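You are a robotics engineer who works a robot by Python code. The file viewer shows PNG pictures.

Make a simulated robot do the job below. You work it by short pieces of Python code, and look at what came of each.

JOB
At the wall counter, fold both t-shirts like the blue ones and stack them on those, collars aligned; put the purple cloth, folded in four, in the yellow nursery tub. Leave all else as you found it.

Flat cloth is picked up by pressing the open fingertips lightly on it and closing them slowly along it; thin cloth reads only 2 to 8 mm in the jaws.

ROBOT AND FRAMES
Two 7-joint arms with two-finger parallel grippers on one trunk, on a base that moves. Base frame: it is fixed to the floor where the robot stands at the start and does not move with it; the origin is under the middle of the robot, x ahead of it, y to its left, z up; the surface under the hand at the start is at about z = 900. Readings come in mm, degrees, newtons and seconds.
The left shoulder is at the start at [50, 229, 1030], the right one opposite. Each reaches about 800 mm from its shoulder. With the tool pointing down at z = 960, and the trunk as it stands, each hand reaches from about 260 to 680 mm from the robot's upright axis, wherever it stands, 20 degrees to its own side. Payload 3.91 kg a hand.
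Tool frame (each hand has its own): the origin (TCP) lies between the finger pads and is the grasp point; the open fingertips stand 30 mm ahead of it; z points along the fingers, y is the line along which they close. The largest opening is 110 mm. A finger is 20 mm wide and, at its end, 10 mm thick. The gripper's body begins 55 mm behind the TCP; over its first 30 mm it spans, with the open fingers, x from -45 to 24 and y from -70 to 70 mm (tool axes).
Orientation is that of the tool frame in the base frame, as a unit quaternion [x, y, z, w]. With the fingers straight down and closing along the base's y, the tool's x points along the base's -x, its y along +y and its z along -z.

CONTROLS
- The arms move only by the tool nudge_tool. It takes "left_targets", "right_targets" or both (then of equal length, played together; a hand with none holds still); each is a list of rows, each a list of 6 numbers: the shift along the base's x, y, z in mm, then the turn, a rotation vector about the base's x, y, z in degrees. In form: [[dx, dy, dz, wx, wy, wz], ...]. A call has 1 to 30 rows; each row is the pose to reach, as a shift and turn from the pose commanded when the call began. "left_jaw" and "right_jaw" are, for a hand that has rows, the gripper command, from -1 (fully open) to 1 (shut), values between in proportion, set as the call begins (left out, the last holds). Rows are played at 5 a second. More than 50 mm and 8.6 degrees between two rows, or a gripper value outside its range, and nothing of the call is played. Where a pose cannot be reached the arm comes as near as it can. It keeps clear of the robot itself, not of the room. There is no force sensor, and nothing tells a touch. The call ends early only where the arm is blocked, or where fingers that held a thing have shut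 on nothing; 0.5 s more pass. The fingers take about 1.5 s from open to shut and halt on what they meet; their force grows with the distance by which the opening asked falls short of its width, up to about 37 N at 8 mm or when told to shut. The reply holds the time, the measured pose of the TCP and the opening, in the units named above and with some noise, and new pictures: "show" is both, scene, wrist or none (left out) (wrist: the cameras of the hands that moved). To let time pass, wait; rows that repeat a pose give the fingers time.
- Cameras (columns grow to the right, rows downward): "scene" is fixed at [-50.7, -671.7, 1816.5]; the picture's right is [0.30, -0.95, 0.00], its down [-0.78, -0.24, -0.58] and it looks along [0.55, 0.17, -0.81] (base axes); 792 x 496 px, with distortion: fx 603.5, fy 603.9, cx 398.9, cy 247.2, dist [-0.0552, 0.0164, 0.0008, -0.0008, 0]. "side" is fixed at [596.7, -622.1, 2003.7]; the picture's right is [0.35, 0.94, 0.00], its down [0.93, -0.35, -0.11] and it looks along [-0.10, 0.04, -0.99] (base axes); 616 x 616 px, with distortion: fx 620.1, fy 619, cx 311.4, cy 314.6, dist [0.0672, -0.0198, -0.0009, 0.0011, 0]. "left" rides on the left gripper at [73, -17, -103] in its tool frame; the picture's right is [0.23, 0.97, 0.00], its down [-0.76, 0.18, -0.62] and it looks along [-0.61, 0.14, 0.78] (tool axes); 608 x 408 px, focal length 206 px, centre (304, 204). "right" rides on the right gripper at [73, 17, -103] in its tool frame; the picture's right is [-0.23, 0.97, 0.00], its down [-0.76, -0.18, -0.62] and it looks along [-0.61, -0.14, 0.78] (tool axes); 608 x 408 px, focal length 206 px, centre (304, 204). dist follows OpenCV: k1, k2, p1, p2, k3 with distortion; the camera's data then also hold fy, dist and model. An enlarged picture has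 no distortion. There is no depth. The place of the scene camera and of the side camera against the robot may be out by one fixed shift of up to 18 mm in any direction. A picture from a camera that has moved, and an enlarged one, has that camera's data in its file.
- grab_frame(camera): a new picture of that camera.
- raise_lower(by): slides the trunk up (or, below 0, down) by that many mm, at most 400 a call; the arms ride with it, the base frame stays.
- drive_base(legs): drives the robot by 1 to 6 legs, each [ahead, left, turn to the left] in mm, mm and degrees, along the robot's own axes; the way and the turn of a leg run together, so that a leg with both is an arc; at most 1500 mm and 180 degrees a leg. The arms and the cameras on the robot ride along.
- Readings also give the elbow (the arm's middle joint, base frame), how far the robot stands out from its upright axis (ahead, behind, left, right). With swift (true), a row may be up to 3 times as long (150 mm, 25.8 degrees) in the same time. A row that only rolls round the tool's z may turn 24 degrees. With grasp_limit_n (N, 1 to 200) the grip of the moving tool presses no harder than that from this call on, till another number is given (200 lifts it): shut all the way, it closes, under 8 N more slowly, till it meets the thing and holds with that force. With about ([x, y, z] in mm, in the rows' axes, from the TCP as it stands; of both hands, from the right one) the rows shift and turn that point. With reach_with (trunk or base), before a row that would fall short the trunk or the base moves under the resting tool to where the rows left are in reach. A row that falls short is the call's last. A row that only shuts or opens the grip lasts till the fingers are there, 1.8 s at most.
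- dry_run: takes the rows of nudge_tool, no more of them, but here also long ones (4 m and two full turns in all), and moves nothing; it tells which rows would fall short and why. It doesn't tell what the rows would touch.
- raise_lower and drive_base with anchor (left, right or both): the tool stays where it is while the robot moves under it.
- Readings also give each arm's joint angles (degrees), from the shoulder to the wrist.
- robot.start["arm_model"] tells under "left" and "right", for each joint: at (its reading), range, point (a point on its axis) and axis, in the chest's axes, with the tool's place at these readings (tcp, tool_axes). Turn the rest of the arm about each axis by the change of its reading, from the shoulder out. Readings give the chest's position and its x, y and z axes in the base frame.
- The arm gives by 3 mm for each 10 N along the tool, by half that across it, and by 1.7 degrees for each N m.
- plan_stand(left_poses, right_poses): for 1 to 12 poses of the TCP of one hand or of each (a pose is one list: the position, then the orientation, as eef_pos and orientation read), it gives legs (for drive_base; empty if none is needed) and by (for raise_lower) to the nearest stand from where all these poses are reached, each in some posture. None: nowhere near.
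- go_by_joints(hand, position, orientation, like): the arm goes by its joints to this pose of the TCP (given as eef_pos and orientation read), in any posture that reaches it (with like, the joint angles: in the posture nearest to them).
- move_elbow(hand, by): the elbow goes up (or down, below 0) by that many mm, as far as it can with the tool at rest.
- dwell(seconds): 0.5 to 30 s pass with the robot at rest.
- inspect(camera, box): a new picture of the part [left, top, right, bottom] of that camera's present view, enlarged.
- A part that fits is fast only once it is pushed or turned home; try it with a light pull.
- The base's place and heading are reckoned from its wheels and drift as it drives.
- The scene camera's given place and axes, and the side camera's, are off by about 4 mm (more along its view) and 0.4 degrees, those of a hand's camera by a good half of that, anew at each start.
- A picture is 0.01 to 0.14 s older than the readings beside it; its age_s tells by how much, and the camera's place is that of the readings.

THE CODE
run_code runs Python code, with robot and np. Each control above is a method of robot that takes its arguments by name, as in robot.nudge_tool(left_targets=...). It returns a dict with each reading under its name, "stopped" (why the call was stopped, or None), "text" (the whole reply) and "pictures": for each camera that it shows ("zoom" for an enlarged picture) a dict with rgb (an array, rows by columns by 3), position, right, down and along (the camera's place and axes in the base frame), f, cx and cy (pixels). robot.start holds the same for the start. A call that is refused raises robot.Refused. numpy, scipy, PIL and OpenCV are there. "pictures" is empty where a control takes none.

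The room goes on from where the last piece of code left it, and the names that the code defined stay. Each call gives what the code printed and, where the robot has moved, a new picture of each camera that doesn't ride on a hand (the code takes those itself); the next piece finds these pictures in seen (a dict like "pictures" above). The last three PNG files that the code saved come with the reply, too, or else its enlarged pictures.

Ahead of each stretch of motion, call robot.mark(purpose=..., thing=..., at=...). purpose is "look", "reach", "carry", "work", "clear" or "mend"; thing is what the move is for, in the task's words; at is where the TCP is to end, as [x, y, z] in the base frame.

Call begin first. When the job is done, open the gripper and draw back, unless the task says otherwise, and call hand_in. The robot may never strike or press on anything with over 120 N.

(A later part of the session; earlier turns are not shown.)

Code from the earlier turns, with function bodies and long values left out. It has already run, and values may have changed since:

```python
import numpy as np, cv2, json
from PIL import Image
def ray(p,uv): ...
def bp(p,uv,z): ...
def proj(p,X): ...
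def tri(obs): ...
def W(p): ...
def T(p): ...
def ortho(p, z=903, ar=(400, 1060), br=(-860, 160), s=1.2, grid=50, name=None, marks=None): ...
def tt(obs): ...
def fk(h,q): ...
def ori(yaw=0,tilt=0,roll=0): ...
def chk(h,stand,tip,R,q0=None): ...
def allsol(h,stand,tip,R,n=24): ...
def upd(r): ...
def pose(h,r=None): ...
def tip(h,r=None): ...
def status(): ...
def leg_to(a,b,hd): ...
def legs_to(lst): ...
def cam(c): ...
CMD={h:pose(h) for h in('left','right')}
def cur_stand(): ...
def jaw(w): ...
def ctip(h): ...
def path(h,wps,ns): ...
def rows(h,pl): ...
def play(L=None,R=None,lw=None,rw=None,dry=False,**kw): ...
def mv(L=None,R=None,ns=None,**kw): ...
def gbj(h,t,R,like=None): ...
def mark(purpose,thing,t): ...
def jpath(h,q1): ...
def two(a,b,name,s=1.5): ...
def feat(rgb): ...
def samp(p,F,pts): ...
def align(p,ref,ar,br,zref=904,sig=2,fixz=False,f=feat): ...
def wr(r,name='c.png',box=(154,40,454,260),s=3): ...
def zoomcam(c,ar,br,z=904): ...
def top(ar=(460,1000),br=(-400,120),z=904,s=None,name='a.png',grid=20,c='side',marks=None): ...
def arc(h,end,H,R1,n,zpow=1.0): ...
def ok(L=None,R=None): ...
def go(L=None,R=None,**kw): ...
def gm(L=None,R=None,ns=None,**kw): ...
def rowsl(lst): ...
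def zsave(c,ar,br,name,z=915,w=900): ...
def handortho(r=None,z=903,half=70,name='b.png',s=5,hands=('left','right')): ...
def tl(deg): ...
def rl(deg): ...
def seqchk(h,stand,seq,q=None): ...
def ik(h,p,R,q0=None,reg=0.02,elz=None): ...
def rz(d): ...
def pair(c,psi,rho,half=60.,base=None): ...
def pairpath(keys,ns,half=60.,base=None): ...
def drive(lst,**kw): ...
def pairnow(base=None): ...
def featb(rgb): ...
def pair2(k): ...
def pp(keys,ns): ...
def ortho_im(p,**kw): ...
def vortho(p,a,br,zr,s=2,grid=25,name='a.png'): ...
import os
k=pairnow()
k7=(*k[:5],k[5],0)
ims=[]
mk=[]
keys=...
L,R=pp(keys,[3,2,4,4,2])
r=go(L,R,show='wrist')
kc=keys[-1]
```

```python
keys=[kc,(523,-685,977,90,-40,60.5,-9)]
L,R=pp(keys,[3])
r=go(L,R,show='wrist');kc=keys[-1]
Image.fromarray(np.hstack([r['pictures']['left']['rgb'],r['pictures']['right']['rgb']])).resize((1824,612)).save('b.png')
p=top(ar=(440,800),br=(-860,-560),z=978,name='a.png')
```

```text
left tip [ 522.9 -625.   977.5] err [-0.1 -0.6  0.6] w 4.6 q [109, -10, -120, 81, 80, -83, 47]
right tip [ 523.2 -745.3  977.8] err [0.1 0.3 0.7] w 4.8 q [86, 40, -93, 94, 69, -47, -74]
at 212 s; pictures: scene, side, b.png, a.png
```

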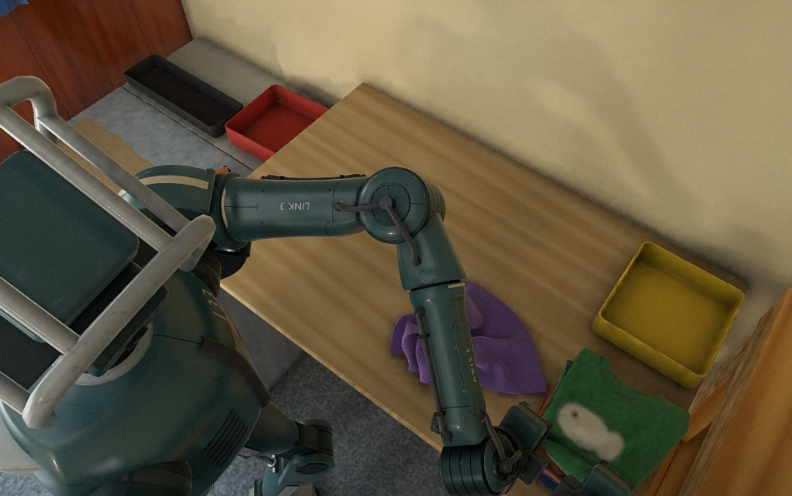

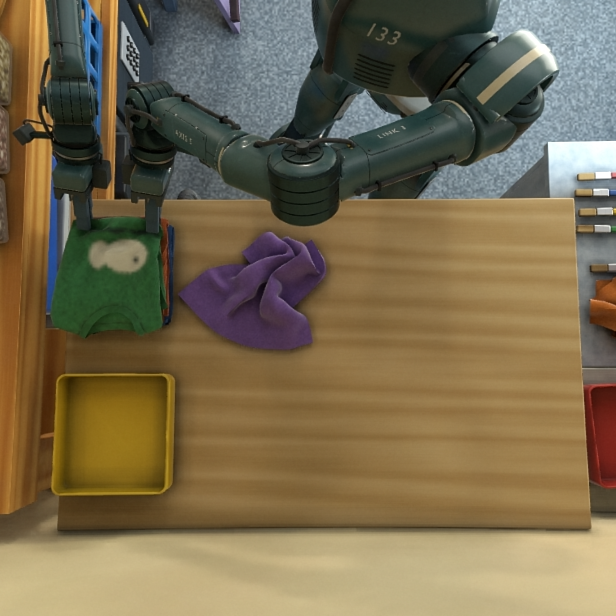

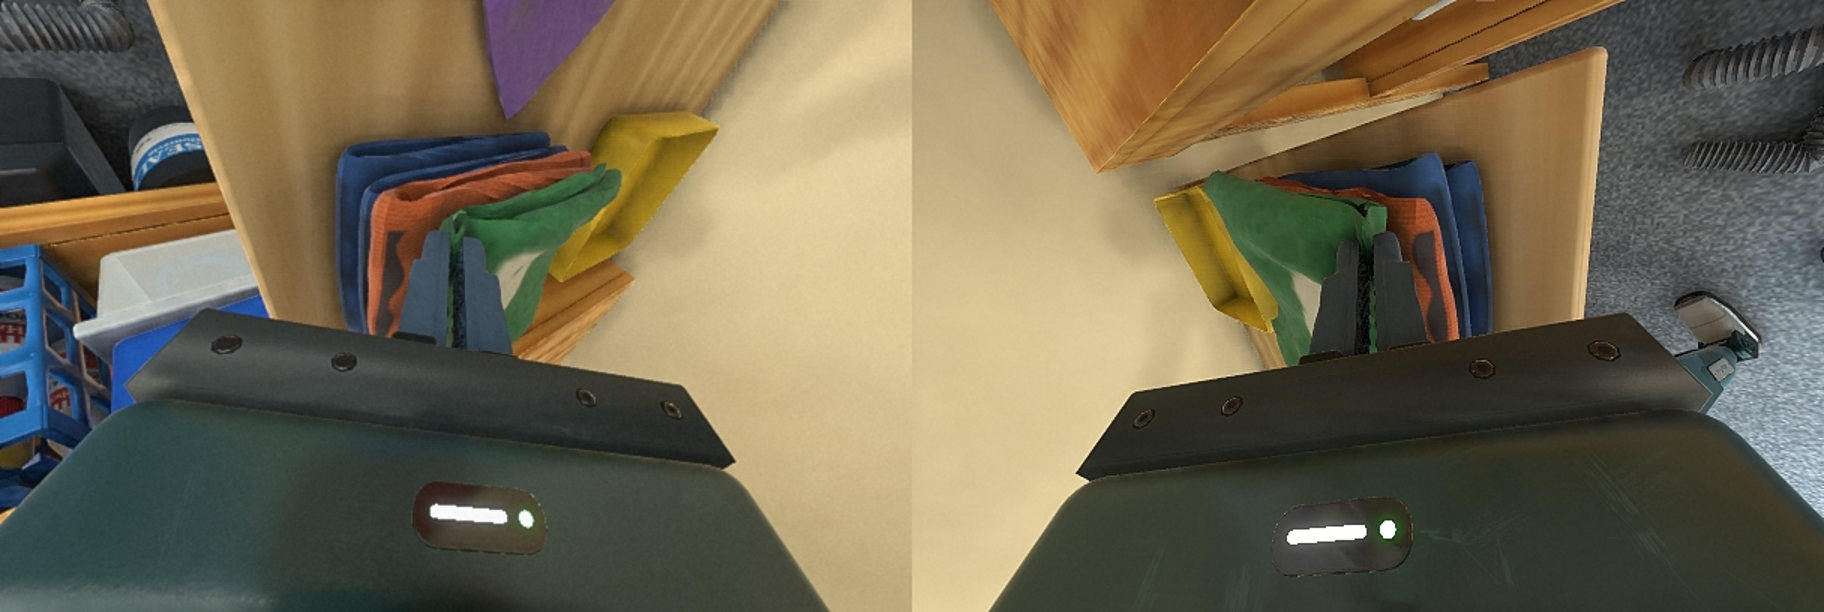

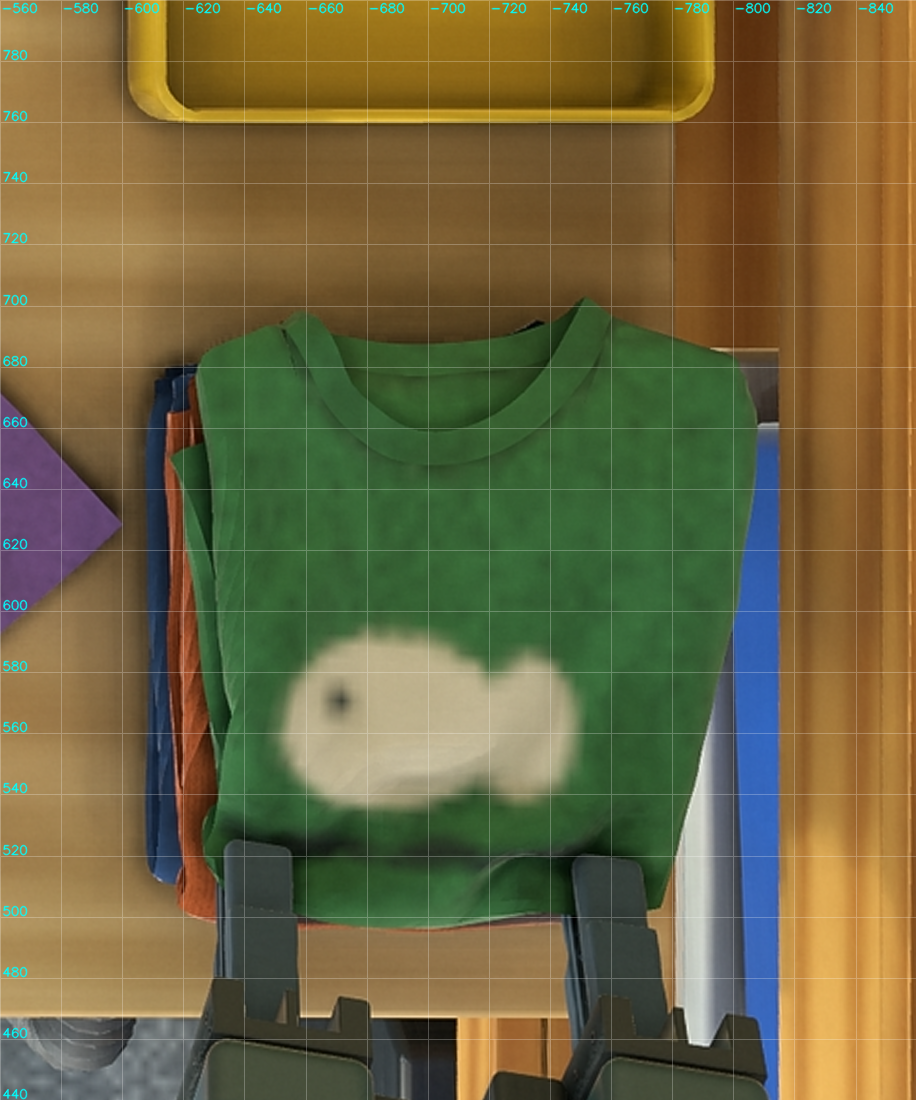

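```python
p=top(ar=(470,760),br=(-640,-320),z=904,name='a.png')
ps=robot.inspect(camera='scene',box=[375,265,565,405])['pictures']['zoom'];Image.fromarray(ps['rgb']).resize((1584,992)).save('c.png')
status()
```

```text
left tip [ 522.9 -625.   977.5] dir [ 0.63 -0.15 -0.76] y [0.77 0.   0.64] w 4.6 q [ 109.  -10. -120.   81.   80.  -83.   47.] el [ 536. -368. 1278.]
right tip [ 523.2 -745.3  977.8] dir [ 0.64 -0.16 -0.75] y [-0.76 -0.   -0.64] w 4.8 q [ 86.  40. -93.  94.  69. -47. -74.] el [  84. -718. 1171.]
t 211.1 stand [ 193.7 -219. ] -48.1 chest z 1189.4 out [620.0, 300.0, 300.0, 480.0]
at 212 s; pictures: a.png, c.png
```

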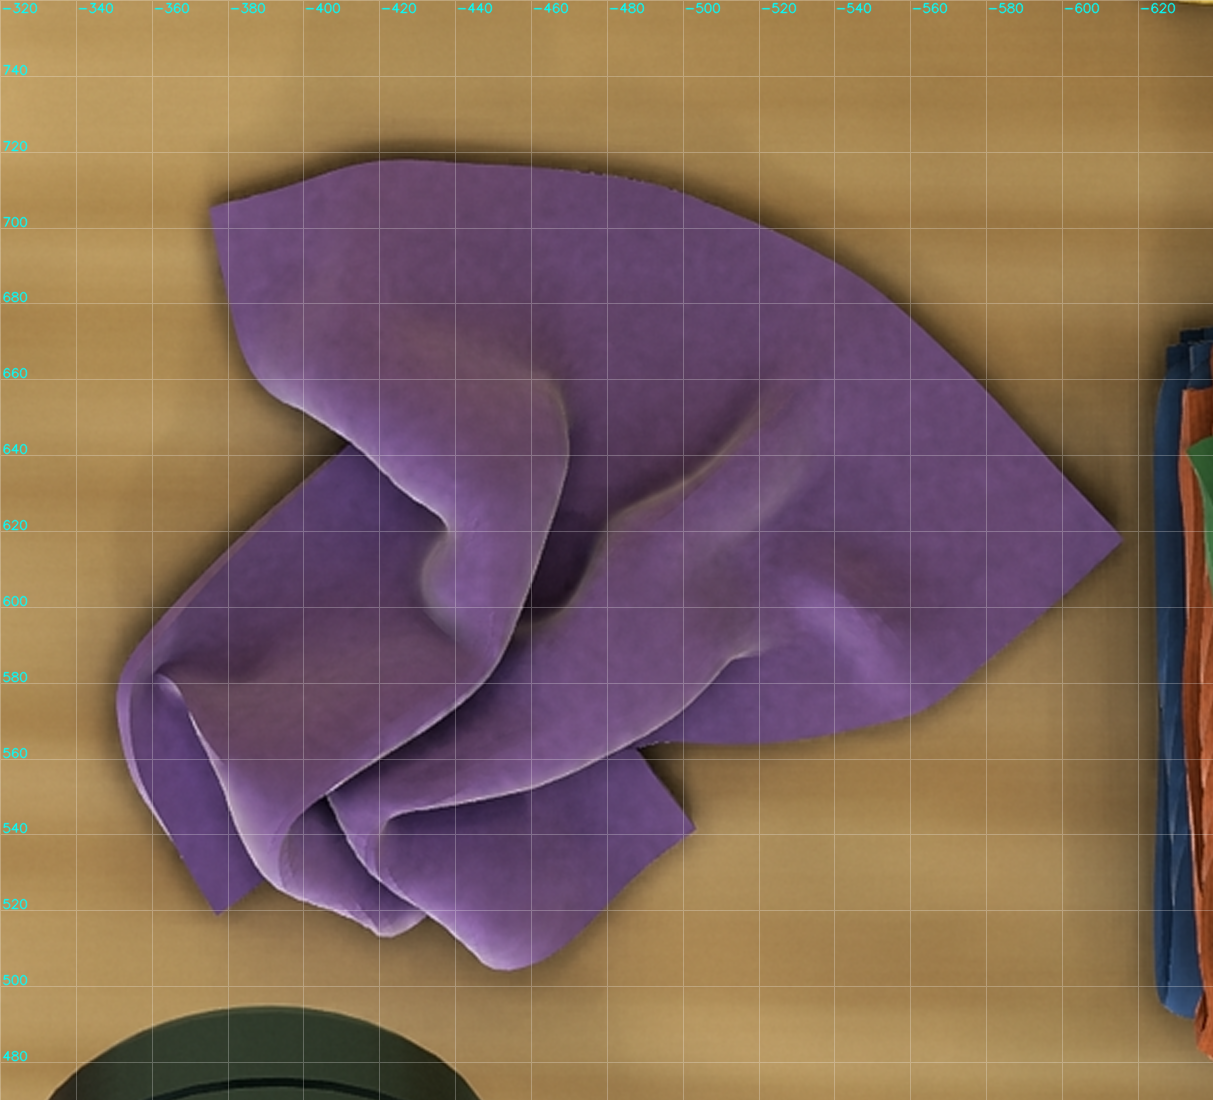

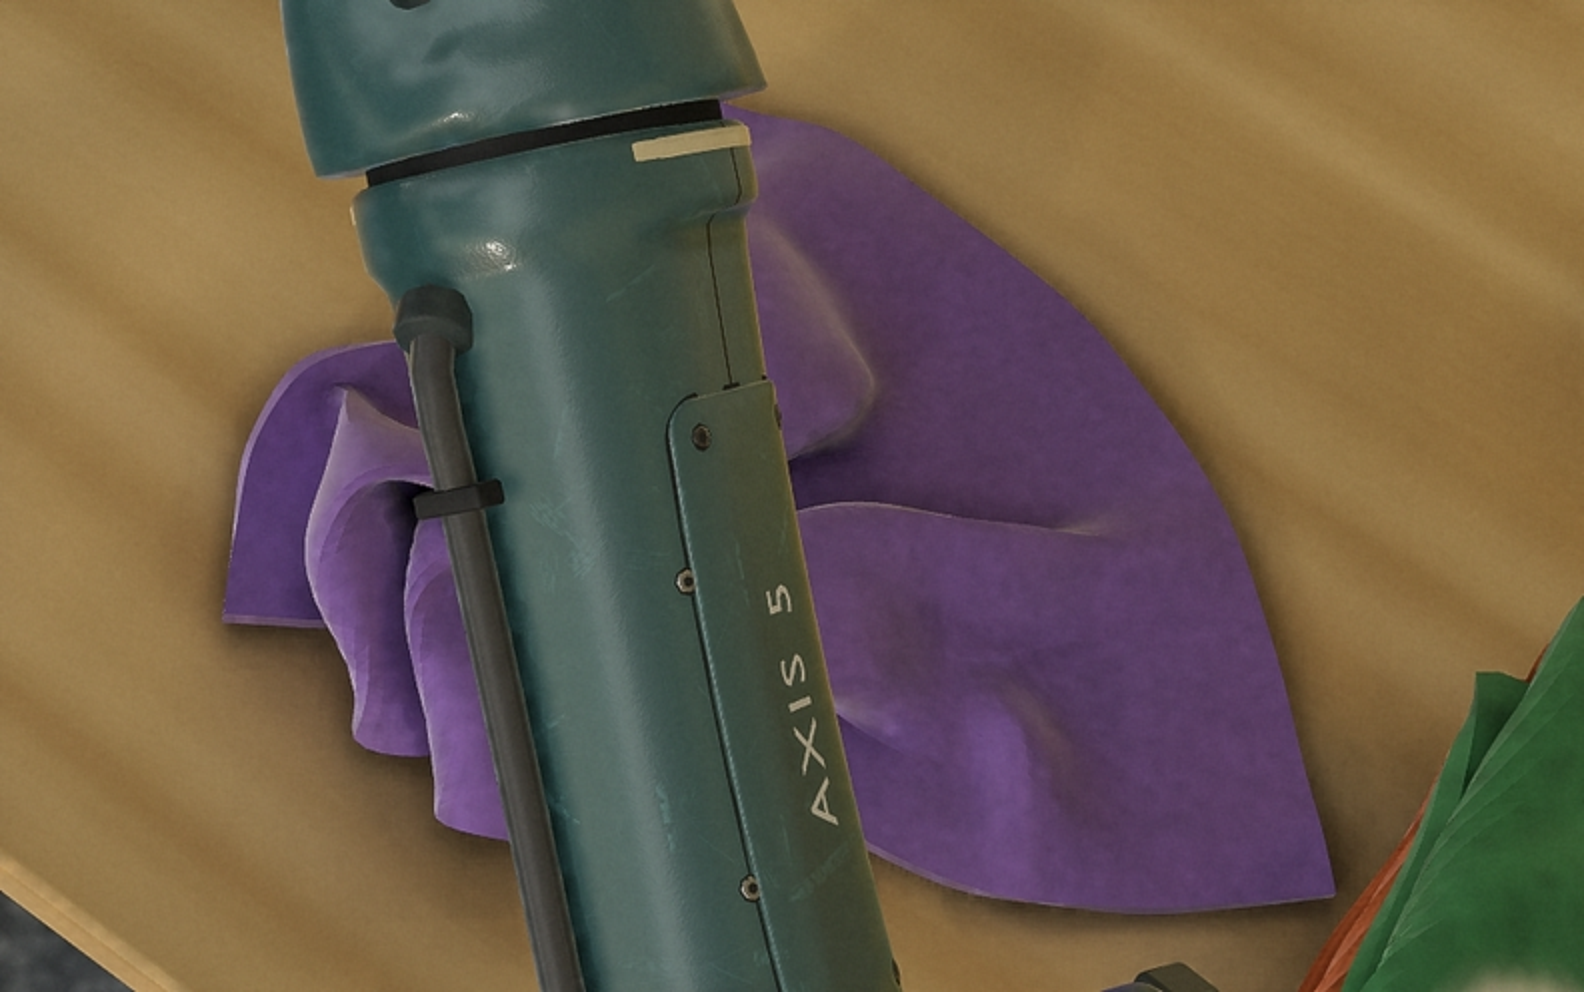

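```python
qL=np.array([100,10,-115,70,100,-75,30.]);qR=np.array([96,2,-103,80,98,-70,-30.])
for st in [(215,-205,0,1190),(215,-205,-8,1190)]:
    print(st)
    # corner grasps: pair frame psi = direction right->left along the edge
    RA=rz(103)@rl(-5)@tl(-12)@ori(180);RB=rz(58)@tl(-18)@ori(0)
    seqchk('left',st,[((695,-385,900),RA),((480,-120,1180),rz(90)@rl(-50)@ori(180)),((800,-120,1040),rz(90)@rl(-30)@ori(180)),((570,-120,915),rz(90)@rl(-30)@ori(180))],qL)
    seqchk('right',st,[((623,-587,900),RB),((480,-360,1180),rz(90)@rl(-50)@ori(0)),((800,-360,1040),rz(90)@rl(-30)@ori(0)),((570,-360,915),rz(90)@rl(-30)@ori(0))],qR)
    seqchk('left',st,[((690,-110,900),ori(180)),((690,-350,915),rl(-20)@ori(180))],np.array([96,10,-117,61,101,-75,-129.]))
    seqchk('right',st,[((580,-110,900),ori(0)),((580,-350,915),rl(-20)@ori(0))],np.array([92,0,-105,77,95,-67,74.]))
    for t in (15,25,35):
        seqchk('right',st,[((857,-650,920),tl(t)@ori(0)),((857,-750,920),tl(t)@ori(0)),((857,-750,1060),tl(t)@ori(0))],np.array([92,0,-105,77,95,-67,74.]))
```

```text
(215, -205, 0, 1190)
  left [ 695 -385  900] [87, -14, -102, 59, 89, -66, -3] err 0.0 mg 9 el [ 561.  -69. 1172.]
  left [ 480 -120 1180] [158, 24, -88, 144, 109, -83, 29] err 22.4 mg 0 el [ 376.  129. 1461.]
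  left [ 800 -120 1040] [109, 25, -108, 93, 78, -68, -18] err 0.0 mg 39 el [ 541.  137. 1277.]
  left [ 570 -120  915] [91, 29, -112, 138, 47, -87, 26] err 0.0 mg 6 el [ 546.  156. 1188.]
  right [ 623 -587  900] [94, 62, -111, 102, 83, -91, -17] err 0.0 mg 24 el [ 427. -699. 1196.]
  right [ 480 -360 1180] [155, 41, -87, 144, 112, -90, 13] err 59.2 mg 0 el [ 369. -623. 1413.]
  right [ 800 -360 1040] [109, 36, -108, 97, 77, -67, -25] err 0.0 mg 39 el [ 515. -601. 1268.]
  right [ 570 -360  915] [86, 48, -110, 144, 40, -85, 13] err 1.5 mg 0 el [ 485. -652. 1169.]
  left [ 690 -110  900] [94, 26, -108, 92, 93, -74, -115] err 0.0 mg 39 el [ 551.  143. 1204.]
  left [ 690 -350  915] [91, -2, -104, 70, 103, -58, -112] err 0.0 mg 21 el [ 574.   -5. 1188.]
  right [ 580 -110  900] [93, -3, -106, 91, 93, -74, 93] err 0.0 mg 20 el [ 573. -399. 1202.]
  right [ 580 -350  915] [100, 26, -114, 115, 89, -89, 88] err 0.0 mg 26 el [ 549. -554. 1230.]
  right [ 857 -650  920] [90, 43, -107, 44, 102, -64, 0] err 0.0 mg 40 el [ 505. -631. 1186.]
  right [ 857 -750  920] [85, 34, -104, 8, 113, -69, -28] err 11.0 mg 6 el [ 531. -592. 1161.]
  right [ 857 -750 1060] [100, 34, -102, 8, 104, -82, -27] err 13.3 mg 6 el [ 530. -591. 1231.]
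  right [ 857 -650  920] [91, 52, -107, 60, 95, -52, 9] err 0.0 mg 40 el [ 472. -666. 1187.]
  right [ 857 -750  920] [87, 48, -106, 34, 112, -55, -19] err 0.0 mg 32 el [ 485. -653. 1174.]
  right [ 857 -750 1060] [103, 48, -106, 34, 107, -70, -16] err 0.0 mg 32 el [ 480. -653. 1236.]
  right [ 857 -650  920] [90, 58, -107, 70, 86, -40, 17] err 0.0 mg 40 el [ 444. -688. 1183.]
  right [ 857 -750  920] [87, 58, -106, 50, 109, -40, -13] err 0.0 mg 41 el [ 447. -685. 1175.]
  right [ 857 -750 1060] [105, 59, -107, 52, 104, -57, -9] err 0.0 mg 40 el [ 436. -690. 1229.]
(215, -205, -8, 1190)
  left [ 695 -385  900] [91, -3, -106, 70, 90, -64, 5] err 0.0 mg 20 el [ 597.  -61. 1188.]
  left [ 480 -120 1180] [161, 25, -88, 144, 116, -88, 32] err 32.7 mg 0 el [ 405.  115. 1463.]
  left [ 800 -120 1040] [110, 37, -108, 101, 75, -72, -14] err 0.0 mg 39 el [ 564.  150. 1271.]
  left [ 570 -120  915] [90, 36, -113, 144, 45, -91, 31] err 0.0 mg 0 el [ 578.  146. 1182.]
  right [ 623 -587  900] [95, 48, -111, 95, 85, -89, -20] err 0.0 mg 26 el [ 420. -687. 1200.]
  right [ 480 -360 1180] [151, 38, -89, 144, 104, -83, 10] err 46.2 mg 0 el [ 330. -631. 1414.]
  right [ 800 -360 1040] [108, 24, -107, 88, 80, -64, -29] err 0.0 mg 40 el [ 494. -584. 1273.]
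  right [ 570 -360  915] [88, 39, -109, 138, 43, -81, 9] err 0.0 mg 6 el [ 457. -653. 1175.]
  left [ 690 -110  900] [94, 38, -108, 101, 90, -74, -110] err 0.0 mg 39 el [ 573.  155. 1202.]
  left [ 690 -350  915] [92, 10, -106, 80, 100, -56, -105] err 0.0 mg 33 el [ 607.    4. 1197.]
  right [ 580 -110  900] [90, -11, -103, 83, 91, -77, 86] err 0.0 mg 12 el [ 541. -401. 1185.]
  right [ 580 -350  915] [100, 16, -113, 108, 90, -88, 82] err 0.0 mg 27 el [ 520. -547. 1234.]
  right [ 857 -650  920] [87, 21, -106, 19, 108, -67, -12] err 0.0 mg 17 el [ 512. -574. 1169.]
  right [ 857 -750  920] [85, 24, -103, 8, 111, -67, -26] err 33.1 mg 6 el [ 504. -587. 1161.]
  right [ 857 -750 1060] [98, 24, -98, 8, 102, -80, -25] err 34.9 mg 6 el [ 503. -587. 1229.]
  right [ 857 -650  920] [89, 36, -106, 46, 100, -52, 2] err 0.0 mg 41 el [ 470. -639. 1181.]
  right [ 857 -750  920] [84, 26, -102, 8, 116, -60, -31] err 7.6 mg 6 el [ 499. -595. 1154.]
  right [ 857 -750 1060] [98, 26, -102, 8, 111, -73, -27] err 7.3 mg 6 el [ 499. -595. 1225.]
  right [ 857 -650  920] [89, 43, -107, 60, 91, -40, 11] err 0.0 mg 40 el [ 441. -669. 1179.]
  right [ 857 -750  920] [85, 40, -105, 35, 115, -43, -21] err 0.0 mg 33 el [ 452. -657. 1164.]
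  right [ 857 -750 1060] [101, 42, -106, 38, 110, -57, -15] err 0.0 mg 36 el [ 443. -664. 1230.]
at 212 s; pictures: none, as the robot has not moved
```

```python
RA=rz(104)@ori(180);RB=rz(57)@tl(-17)@ori(0)
PA=np.array([707.5,-377,899]);PB=np.array([634,-579.5,903])
l1,r1=pair2((519,-685,977,90,-40,60.5,-9));l2,r2=pair2((482,-676,1035,90,-36,62,-9))
Lw=[l1,l2,((590,-490,1050),rz(97)@rl(-17)@tl(-4)@ori(180)),(PA+[0,0,52],RA)]
Rw=[r1,r2,((565,-640,1060),rz(75)@rl(-17)@tl(-13)@ori(0)),(PB+[7,12,47],RB)]
ns=[2,3,5,5]
print(ok(path('left',Lw+[(PA,RA)],ns+[2]),path('right',Rw+[(PB,RB)],ns+[2])))
seqchk('left',cur_stand(),Lw+[(PA,RA)]);seqchk('right',cur_stand(),Rw+[(PB,RB)])
```

```text
DRY: right hand would fall short: row 14, 15, 16, 17 (row 14: joint 2 at its end (1 is at the shoulder); short by 8.0 mm and 1.0 degrees; no clear posture reaches the last pose from here; it does with the base 71.0 mm ahead and 71.0 to the left and the trunk moved by -150.0; with reach_with the robot looks for a place from which the rows are in reach)
False
  left [ 519. -624.  977.] [101, -7, -111, 81, 70, -92, 45] err 0.0 mg 16 el [ 555. -367. 1241.]
  left [ 482. -614. 1035.] [112, -9, -109, 85, 84, -91, 46] err 0.0 mg 14 el [ 538. -358. 1299.]
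  left [ 590 -490 1050] [118, 25, -110, 104, 97, -85, 39] err 0.0 mg 30 el [ 656. -219. 1318.]
  left [ 708. -377.  951.] [102, 56, -108, 102, 95, -80, 17] err 0.0 mg 35 el [ 706.  -81. 1222.]
  left [ 708. -377.  899.] [94, 55, -108, 101, 89, -75, 18] err 0.0 mg 39 el [ 708.  -86. 1196.]
  right [ 519. -746.  977.] [96, 40, -107, 94, 74, -39, -70] err 0.0 mg 40 el [  86. -718. 1210.]
  right [ 482. -738. 1035.] [106, 45, -107, 101, 83, -48, -74] err 0.0 mg 40 el [  56. -715. 1247.]
  right [ 565 -640 1060] [112, 9, -108, 79, 94, -75, -52] err 0.0 mg 32 el [ 227. -645. 1301.]
  right [ 641. -568.  950.] [87, -23, -90, 31, 74, -96, -52] err 25.7 mg 0 el [ 345. -523. 1174.]
  right [ 634. -580.  903.] [81, -23, -90, 28, 70, -92, -54] err 22.5 mg 0 el [ 344. -521. 1148.]
at 212 s; pictures: scene, side
```

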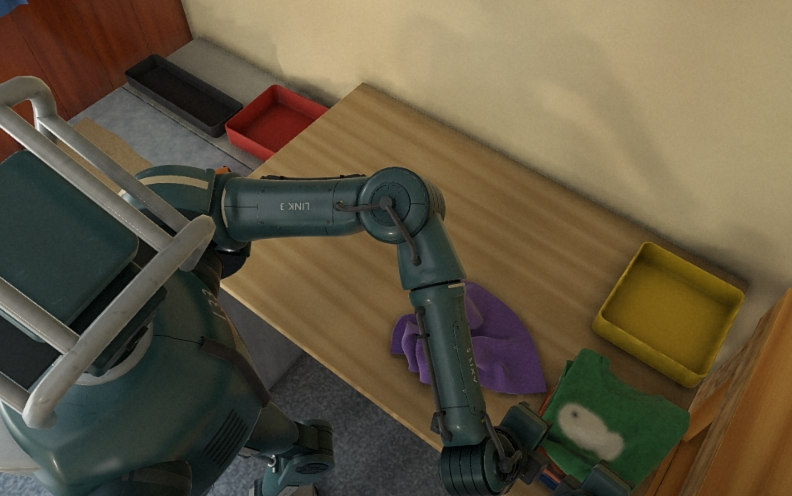

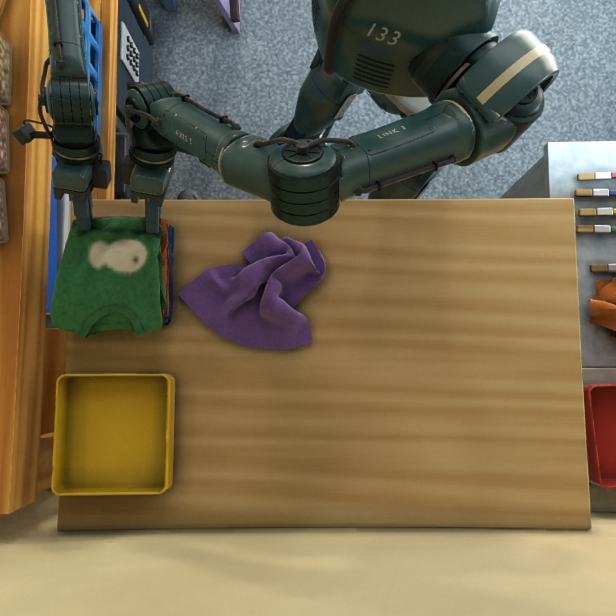

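```python
st0=cur_stand();st1=(200,-214,-24,st0[3])
def pre(t,R):
    M=rz(st0[2]-st1[2]);o0=np.array([st0[0],st0[1],0]);o1=np.array([st1[0],st1[1],0]);return (M@(np.array(t,float)-o1)+o0,M@R)
lp=pre((690,-385,1030),RA);rp=pre((635,-570,1045),rz(62)@rl(-5)@tl(-15)@ori(0))
l2,r2=pair2((486,-678,1022,88,-35,62,-9))
Lw=[l1,l2,lp];Rw=[r1,r2,rp];ns=[2,3,7]
print(np.round(lp[0]),np.round(rp[0]),ok(path('left',Lw,ns),path('right',Rw,ns)))
ql=seqchk('left',st0,Lw);qr=seqchk('right',st0,Rw)
seqchk('left',st1,[(PA,RA)],ql);seqchk('right',st1,[(PB,RB)],qr)
```

```text
[ 571. -576. 1030.] [ 445. -722. 1045.] True
  left [ 519. -624.  977.] [101, -7, -111, 81, 70, -92, 45] err 0.0 mg 16 el [ 555. -367. 1241.]
  left [ 488. -616. 1022.] [110, -7, -109, 86, 81, -89, 44] err 0.0 mg 16 el [ 548. -357. 1289.]
  left [ 571. -576. 1030.] [109, 14, -108, 76, 111, -83, 6] err 0.0 mg 32 el [ 634. -284. 1281.]
  right [ 519. -746.  977.] [96, 40, -107, 94, 74, -39, -70] err 0.0 mg 40 el [  86. -718. 1210.]
  right [ 484. -740. 1022.] [104, 43, -107, 100, 80, -49, -70] err 0.0 mg 40 el [  63. -716. 1242.]
  right [ 445. -722. 1045.] [112, 19, -112, 77, 101, -91, -32] err 0.0 mg 24 el [ 181. -675. 1294.]
  left [ 708. -377.  899.] [93, 15, -108, 73, 98, -74, 5] err 0.0 mg 38 el [ 642.  -94. 1197.]
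  right [ 634. -580.  903.] [93, 16, -111, 68, 92, -88, -30] err 0.0 mg 27 el [ 400. -631. 1198.]
at 212 s; pictures: scene, side
```

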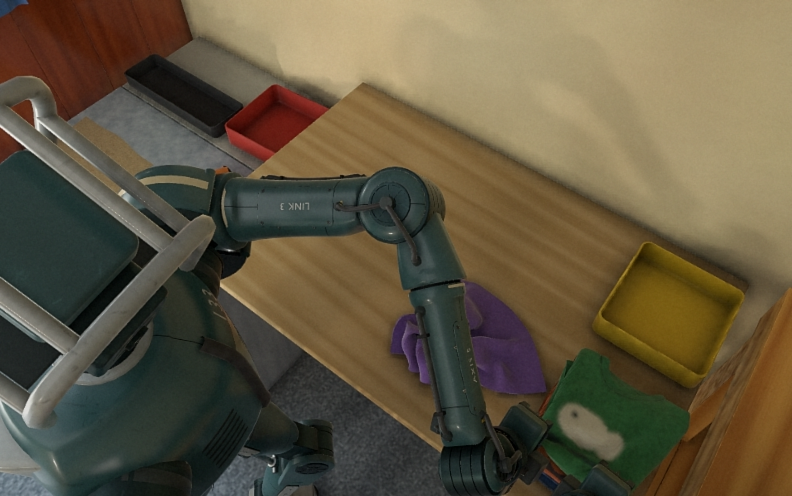

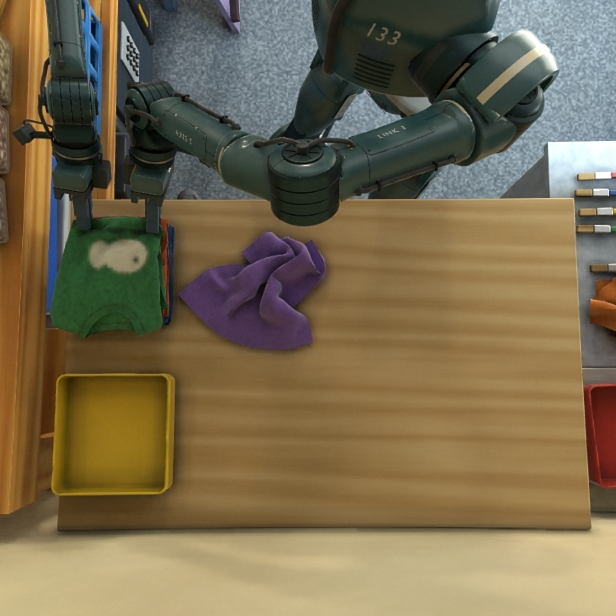

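```python
mark('clear','green t-shirt',rp[0])
r=gm(Lw,Rw,ns,lw=22,rw=22,show='wrist');status()
Image.fromarray(np.hstack([r['pictures']['left']['rgb'],r['pictures']['right']['rgb']])).resize((1824,612)).save('b.png')
p=top(ar=(440,800),br=(-860,-560),z=978,name='a.png')
```

```text
left tip [ 570.8 -576.7 1030.1] err [-0.4 -0.7  0.1] w 21.6 q [106, 15, -103, 76, 107, -85, 7]
right tip [ 444.5 -722.2 1045.6] err [-0.8  0.1  0.6] w 21.8 q [101, 21, -96, 77, 89, -102, -32]
left tip [ 570.8 -576.7 1030.1] dir [ 0. -0. -1.] y [ 0.98 -0.18  0.  ] w 21.6 q [ 106.   15. -103.   76.  107.  -85.    7.] el [ 639. -284. 1267.]
right tip [ 444.5 -722.2 1045.6] dir [-0.16 -0.22 -0.96] y [-0.61  0.79 -0.08] w 21.8 q [ 101.   21.  -96.   77.   89. -102.  -32.] el [ 180. -689. 1247.]
t 214.8 stand [ 193.6 -219. ] -48.1 chest z 1190.4 out [590.0, 300.0, 360.0, 390.0]
at 215 s; pictures: scene, side, b.png, a.png
```

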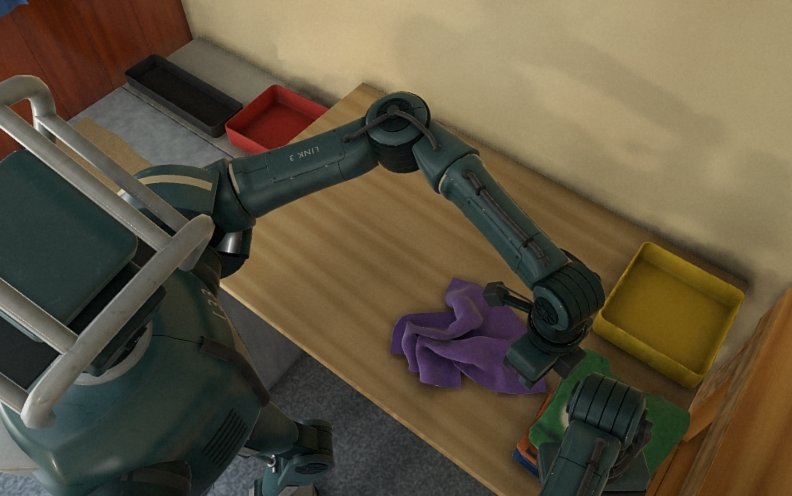

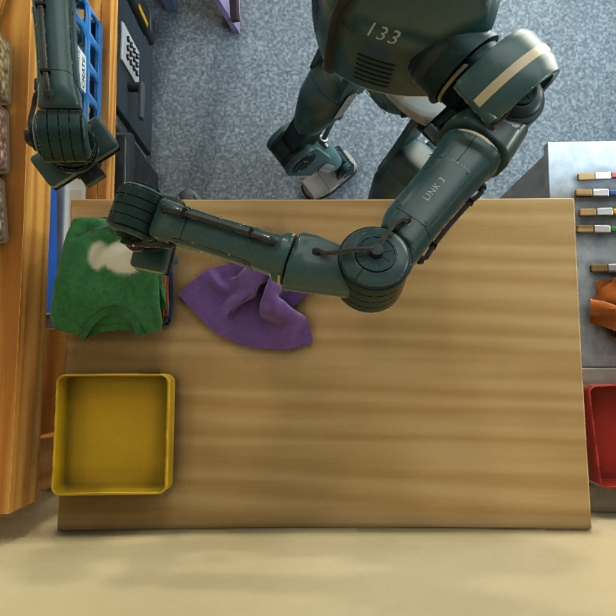

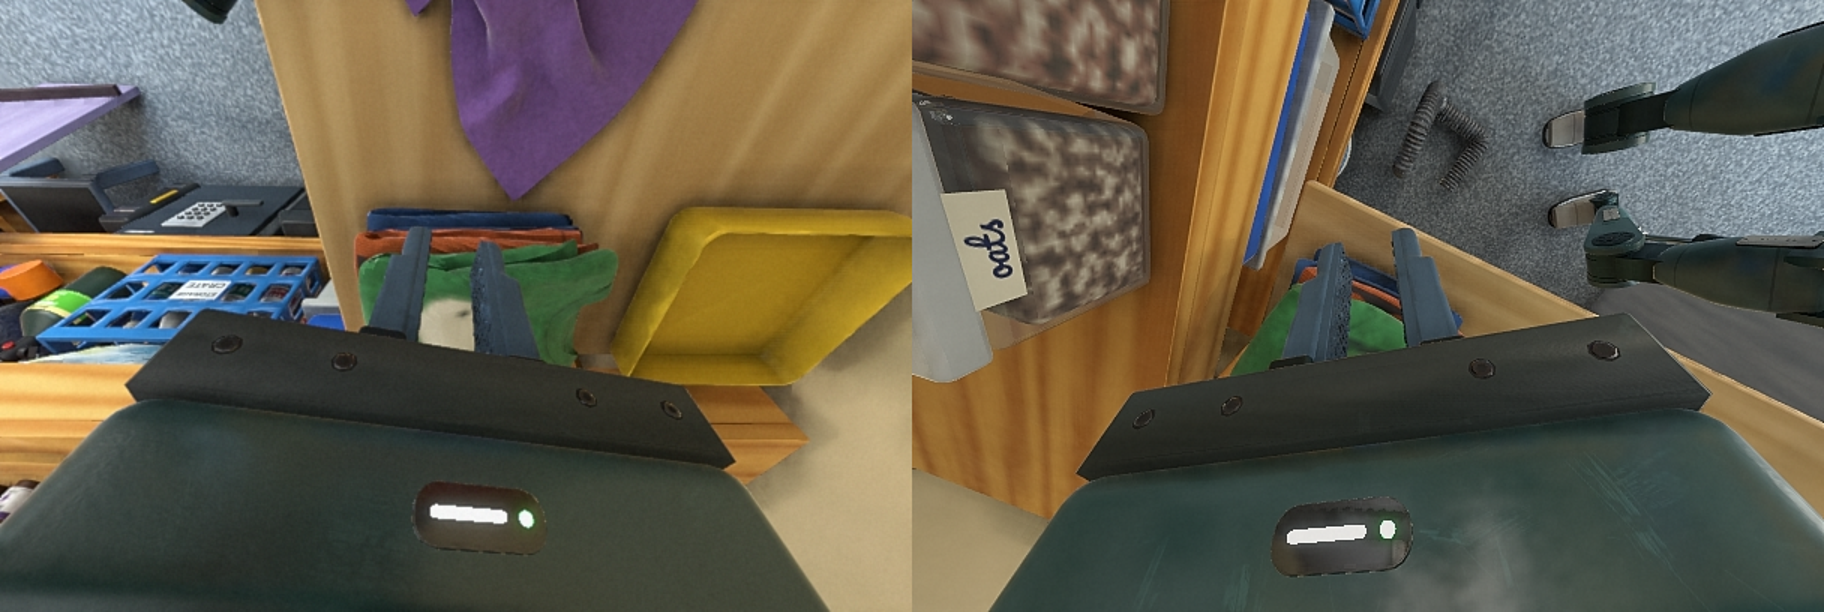

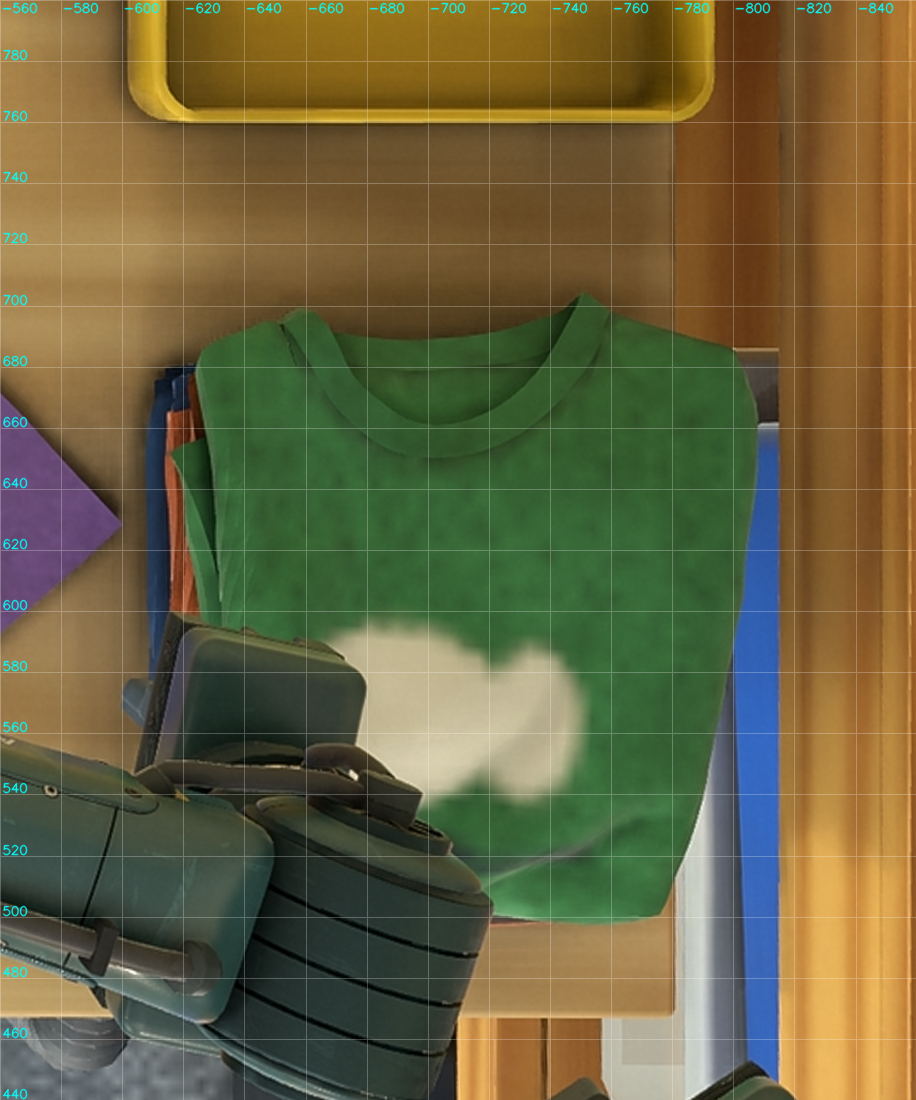

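```python
mark('reach','purple cloth',PB)
r=drive([(201,-213,-22.5)]);print(r['stopped'])
pl,pr=cam('left'),cam('right')
Image.fromarray(np.hstack([pl['rgb'],pr['rgb']])).resize((1824,612)).save('c.png')
handortho({'pictures':{'left':pl,'right':pr}},z=903,half=90,s=4.5)
p=top(ar=(440,800),br=(-860,-560),z=978,name='a.png')
```

```text
left tip [ 691.3 -385.  1029.8] dir [ 0. -0. -1.] y [0.97 0.24 0.  ] w 21.6 q [ 106.   15. -103.   76.  106.  -85.    7.] el [ 634.  -90. 1268.]
right tip [ 635.8 -569.2 1045.6] dir [-0.05 -0.27 -0.96] y [-0.88  0.47 -0.08] w 21.8 q [ 102.   21.  -96.   77.   89. -102.  -32.] el [ 380. -647. 1247.]
t 216.4 stand [ 201.4 -208.7] -24.3 chest z 1190.6 out [590.0, 300.0, 360.0, 390.0]
None
at 216 s; pictures: scene, side, c.png, b.png, a.png
```

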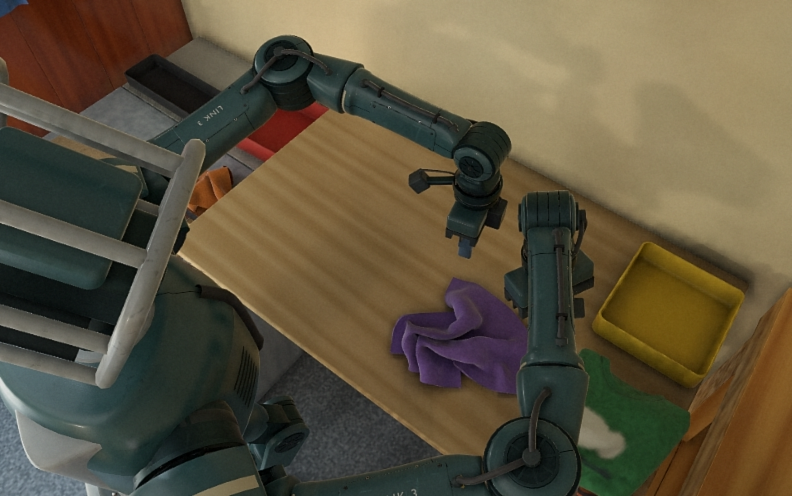

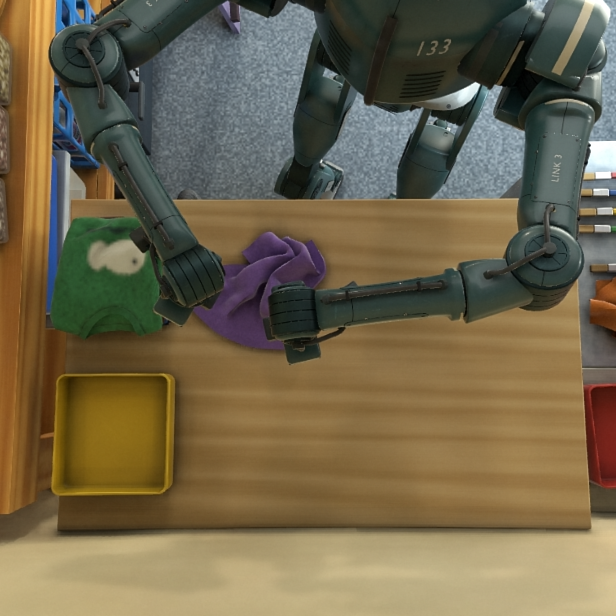

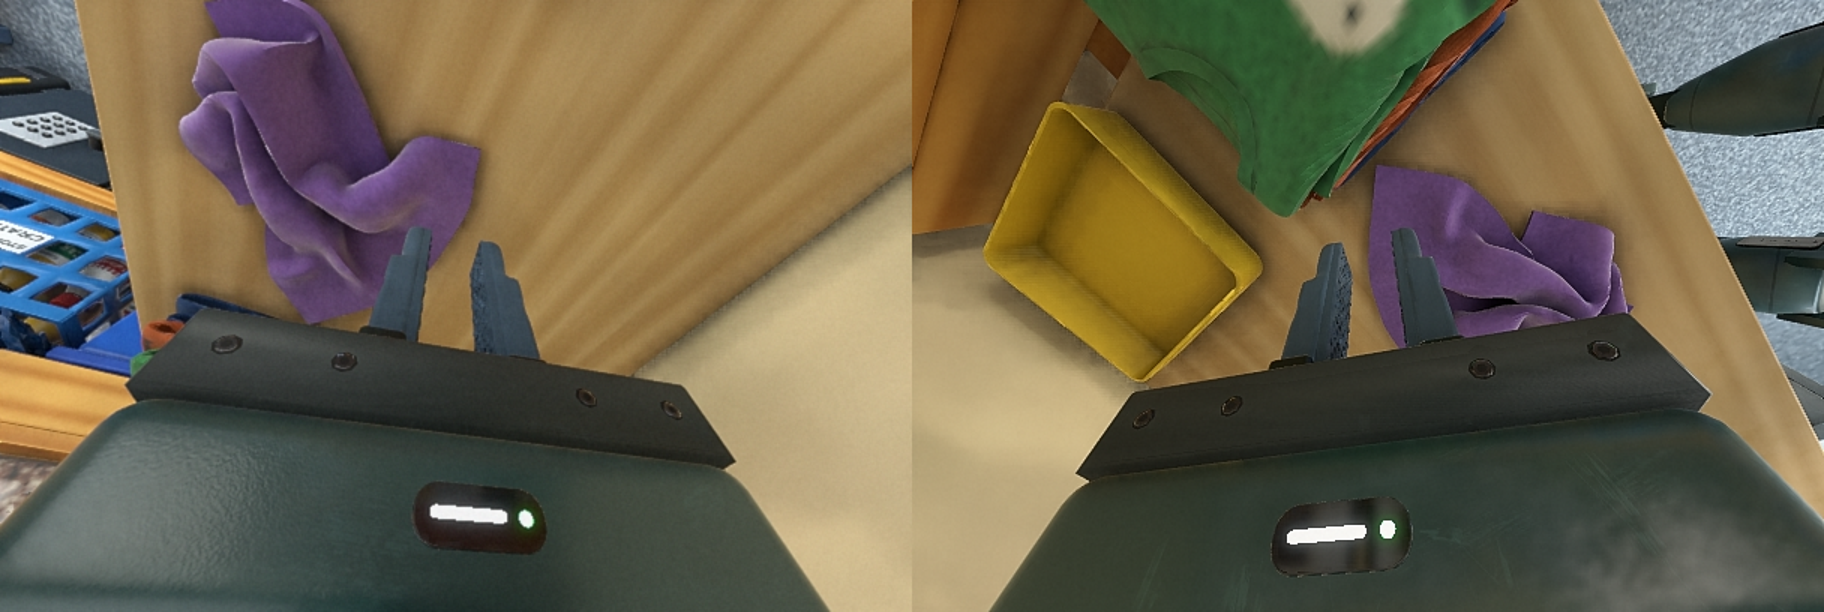

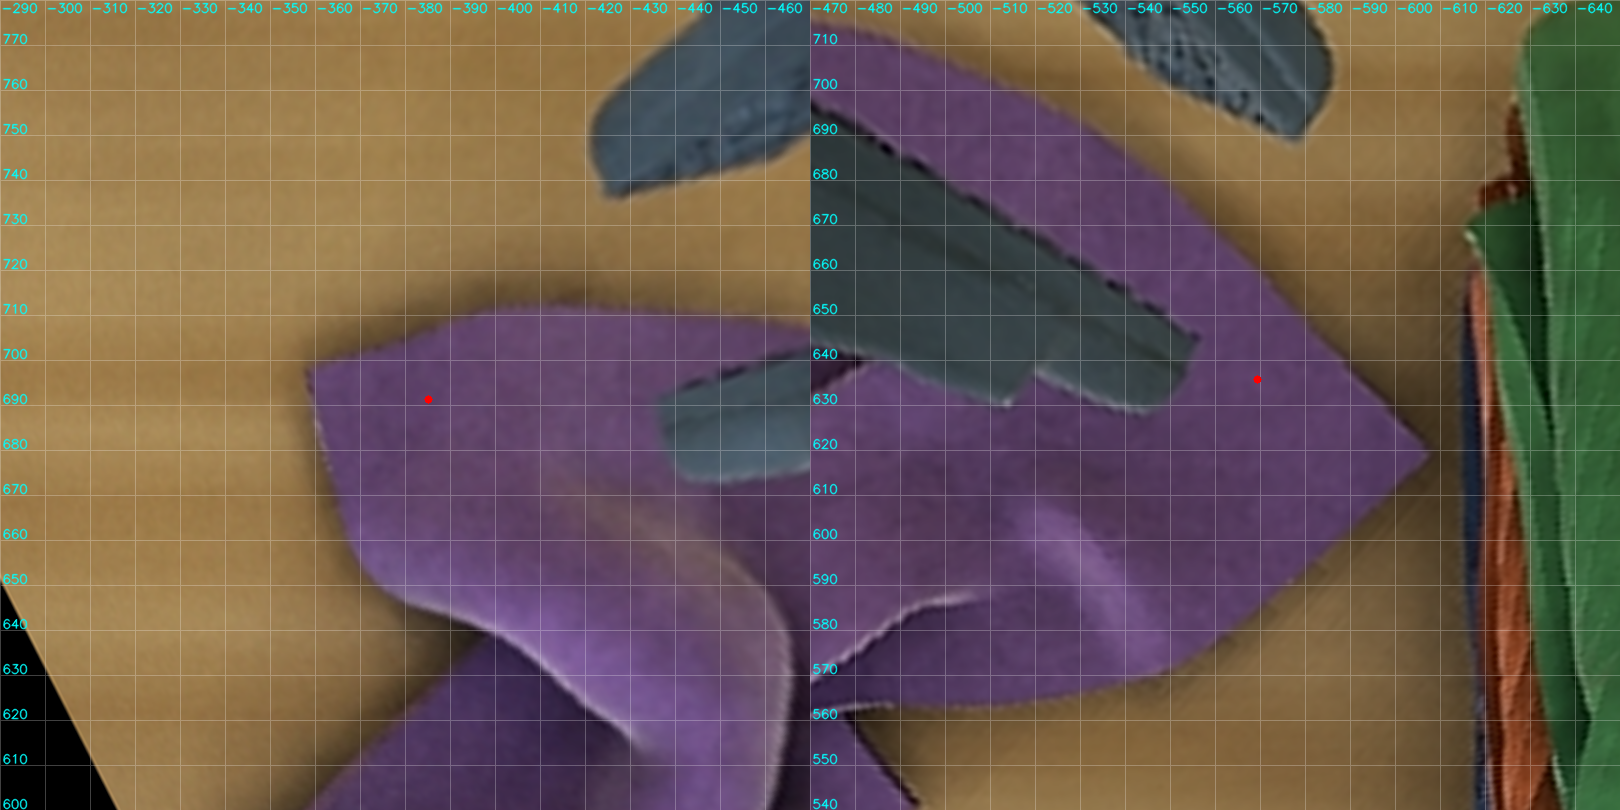

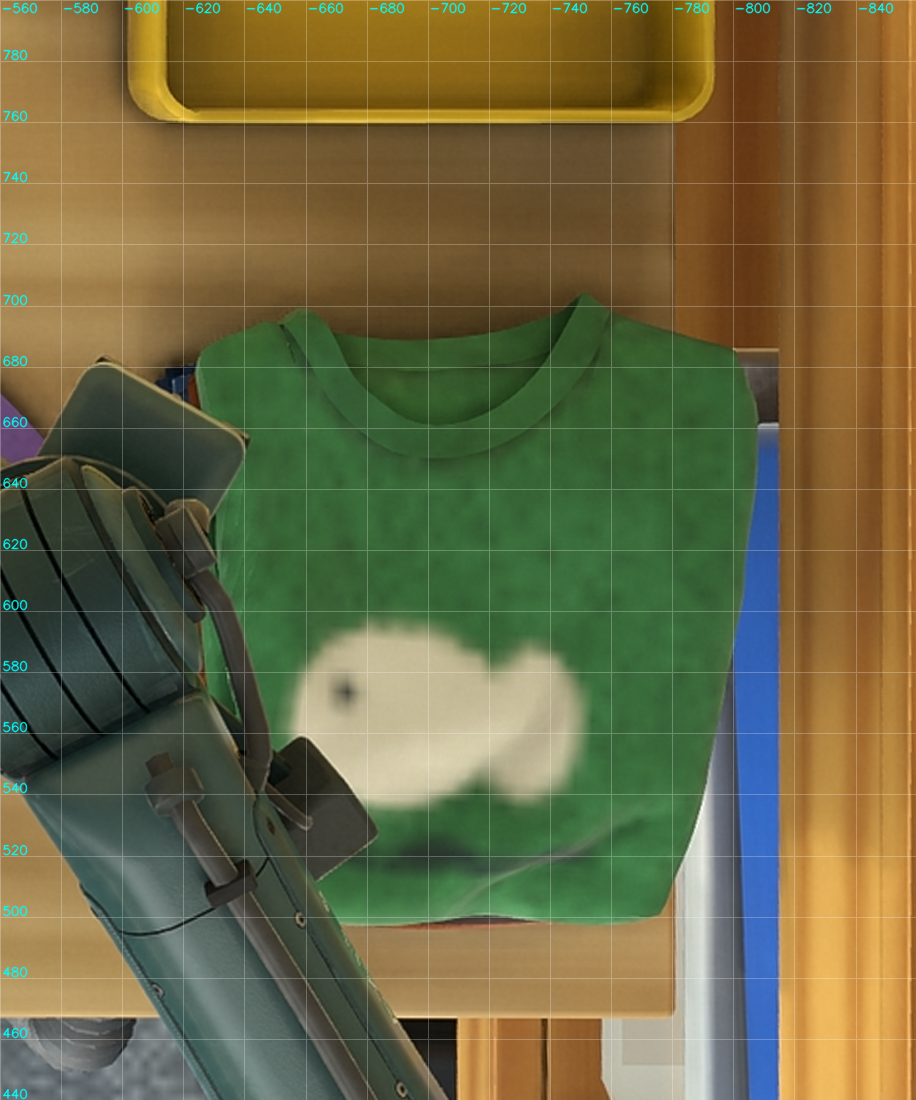

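```python
RA=rz(107)@ori(180);RB=rz(56)@tl(-17)@ori(0)
PA=np.array([693,-377.5,898.5]);PB=np.array([620.6,-590.6,903])
hb=PB-40*RB[:,2]
r=gm([(PA+[0,0,45],RA)],[(hb,RB)],[4],lw=28,rw=28,show='wrist')
ims=[]
for h,P in (('left',PA),('right',PB)):
    ar=(int(P[0]/10)*10-60,int(P[0]/10)*10+60);br=(int(P[1]/10)*10-60,int(P[1]/10)*10+60)
    R_=CMD[h][1];ortho(r['pictures'][h],z=903,ar=ar,br=br,s=6.5,grid=10,name='_t.png',marks=[P,P+14*R_[:,1],P-14*R_[:,1]]);ims.append(np.array(Image.open('_t.png')))
os.remove('_t.png');Image.fromarray(np.hstack(ims)).save('b.png')
Image.fromarray(np.hstack([r['pictures']['left']['rgb'],r['pictures']['right']['rgb']])).resize((1824,612)).save('c.png')
```

```text
left tip [ 692.1 -378.2  943.4] err [-0.9 -0.7 -0.1] w 27.6 q [98, 16, -108, 78, 101, -77, 11]
right tip [ 627.3 -581.1  940.9] err [ 0.  -0.  -0.3] w 27.8 q [91, 20, -99, 72, 85, -97, -29]
at 218 s; pictures: scene, side, b.png, c.png
```

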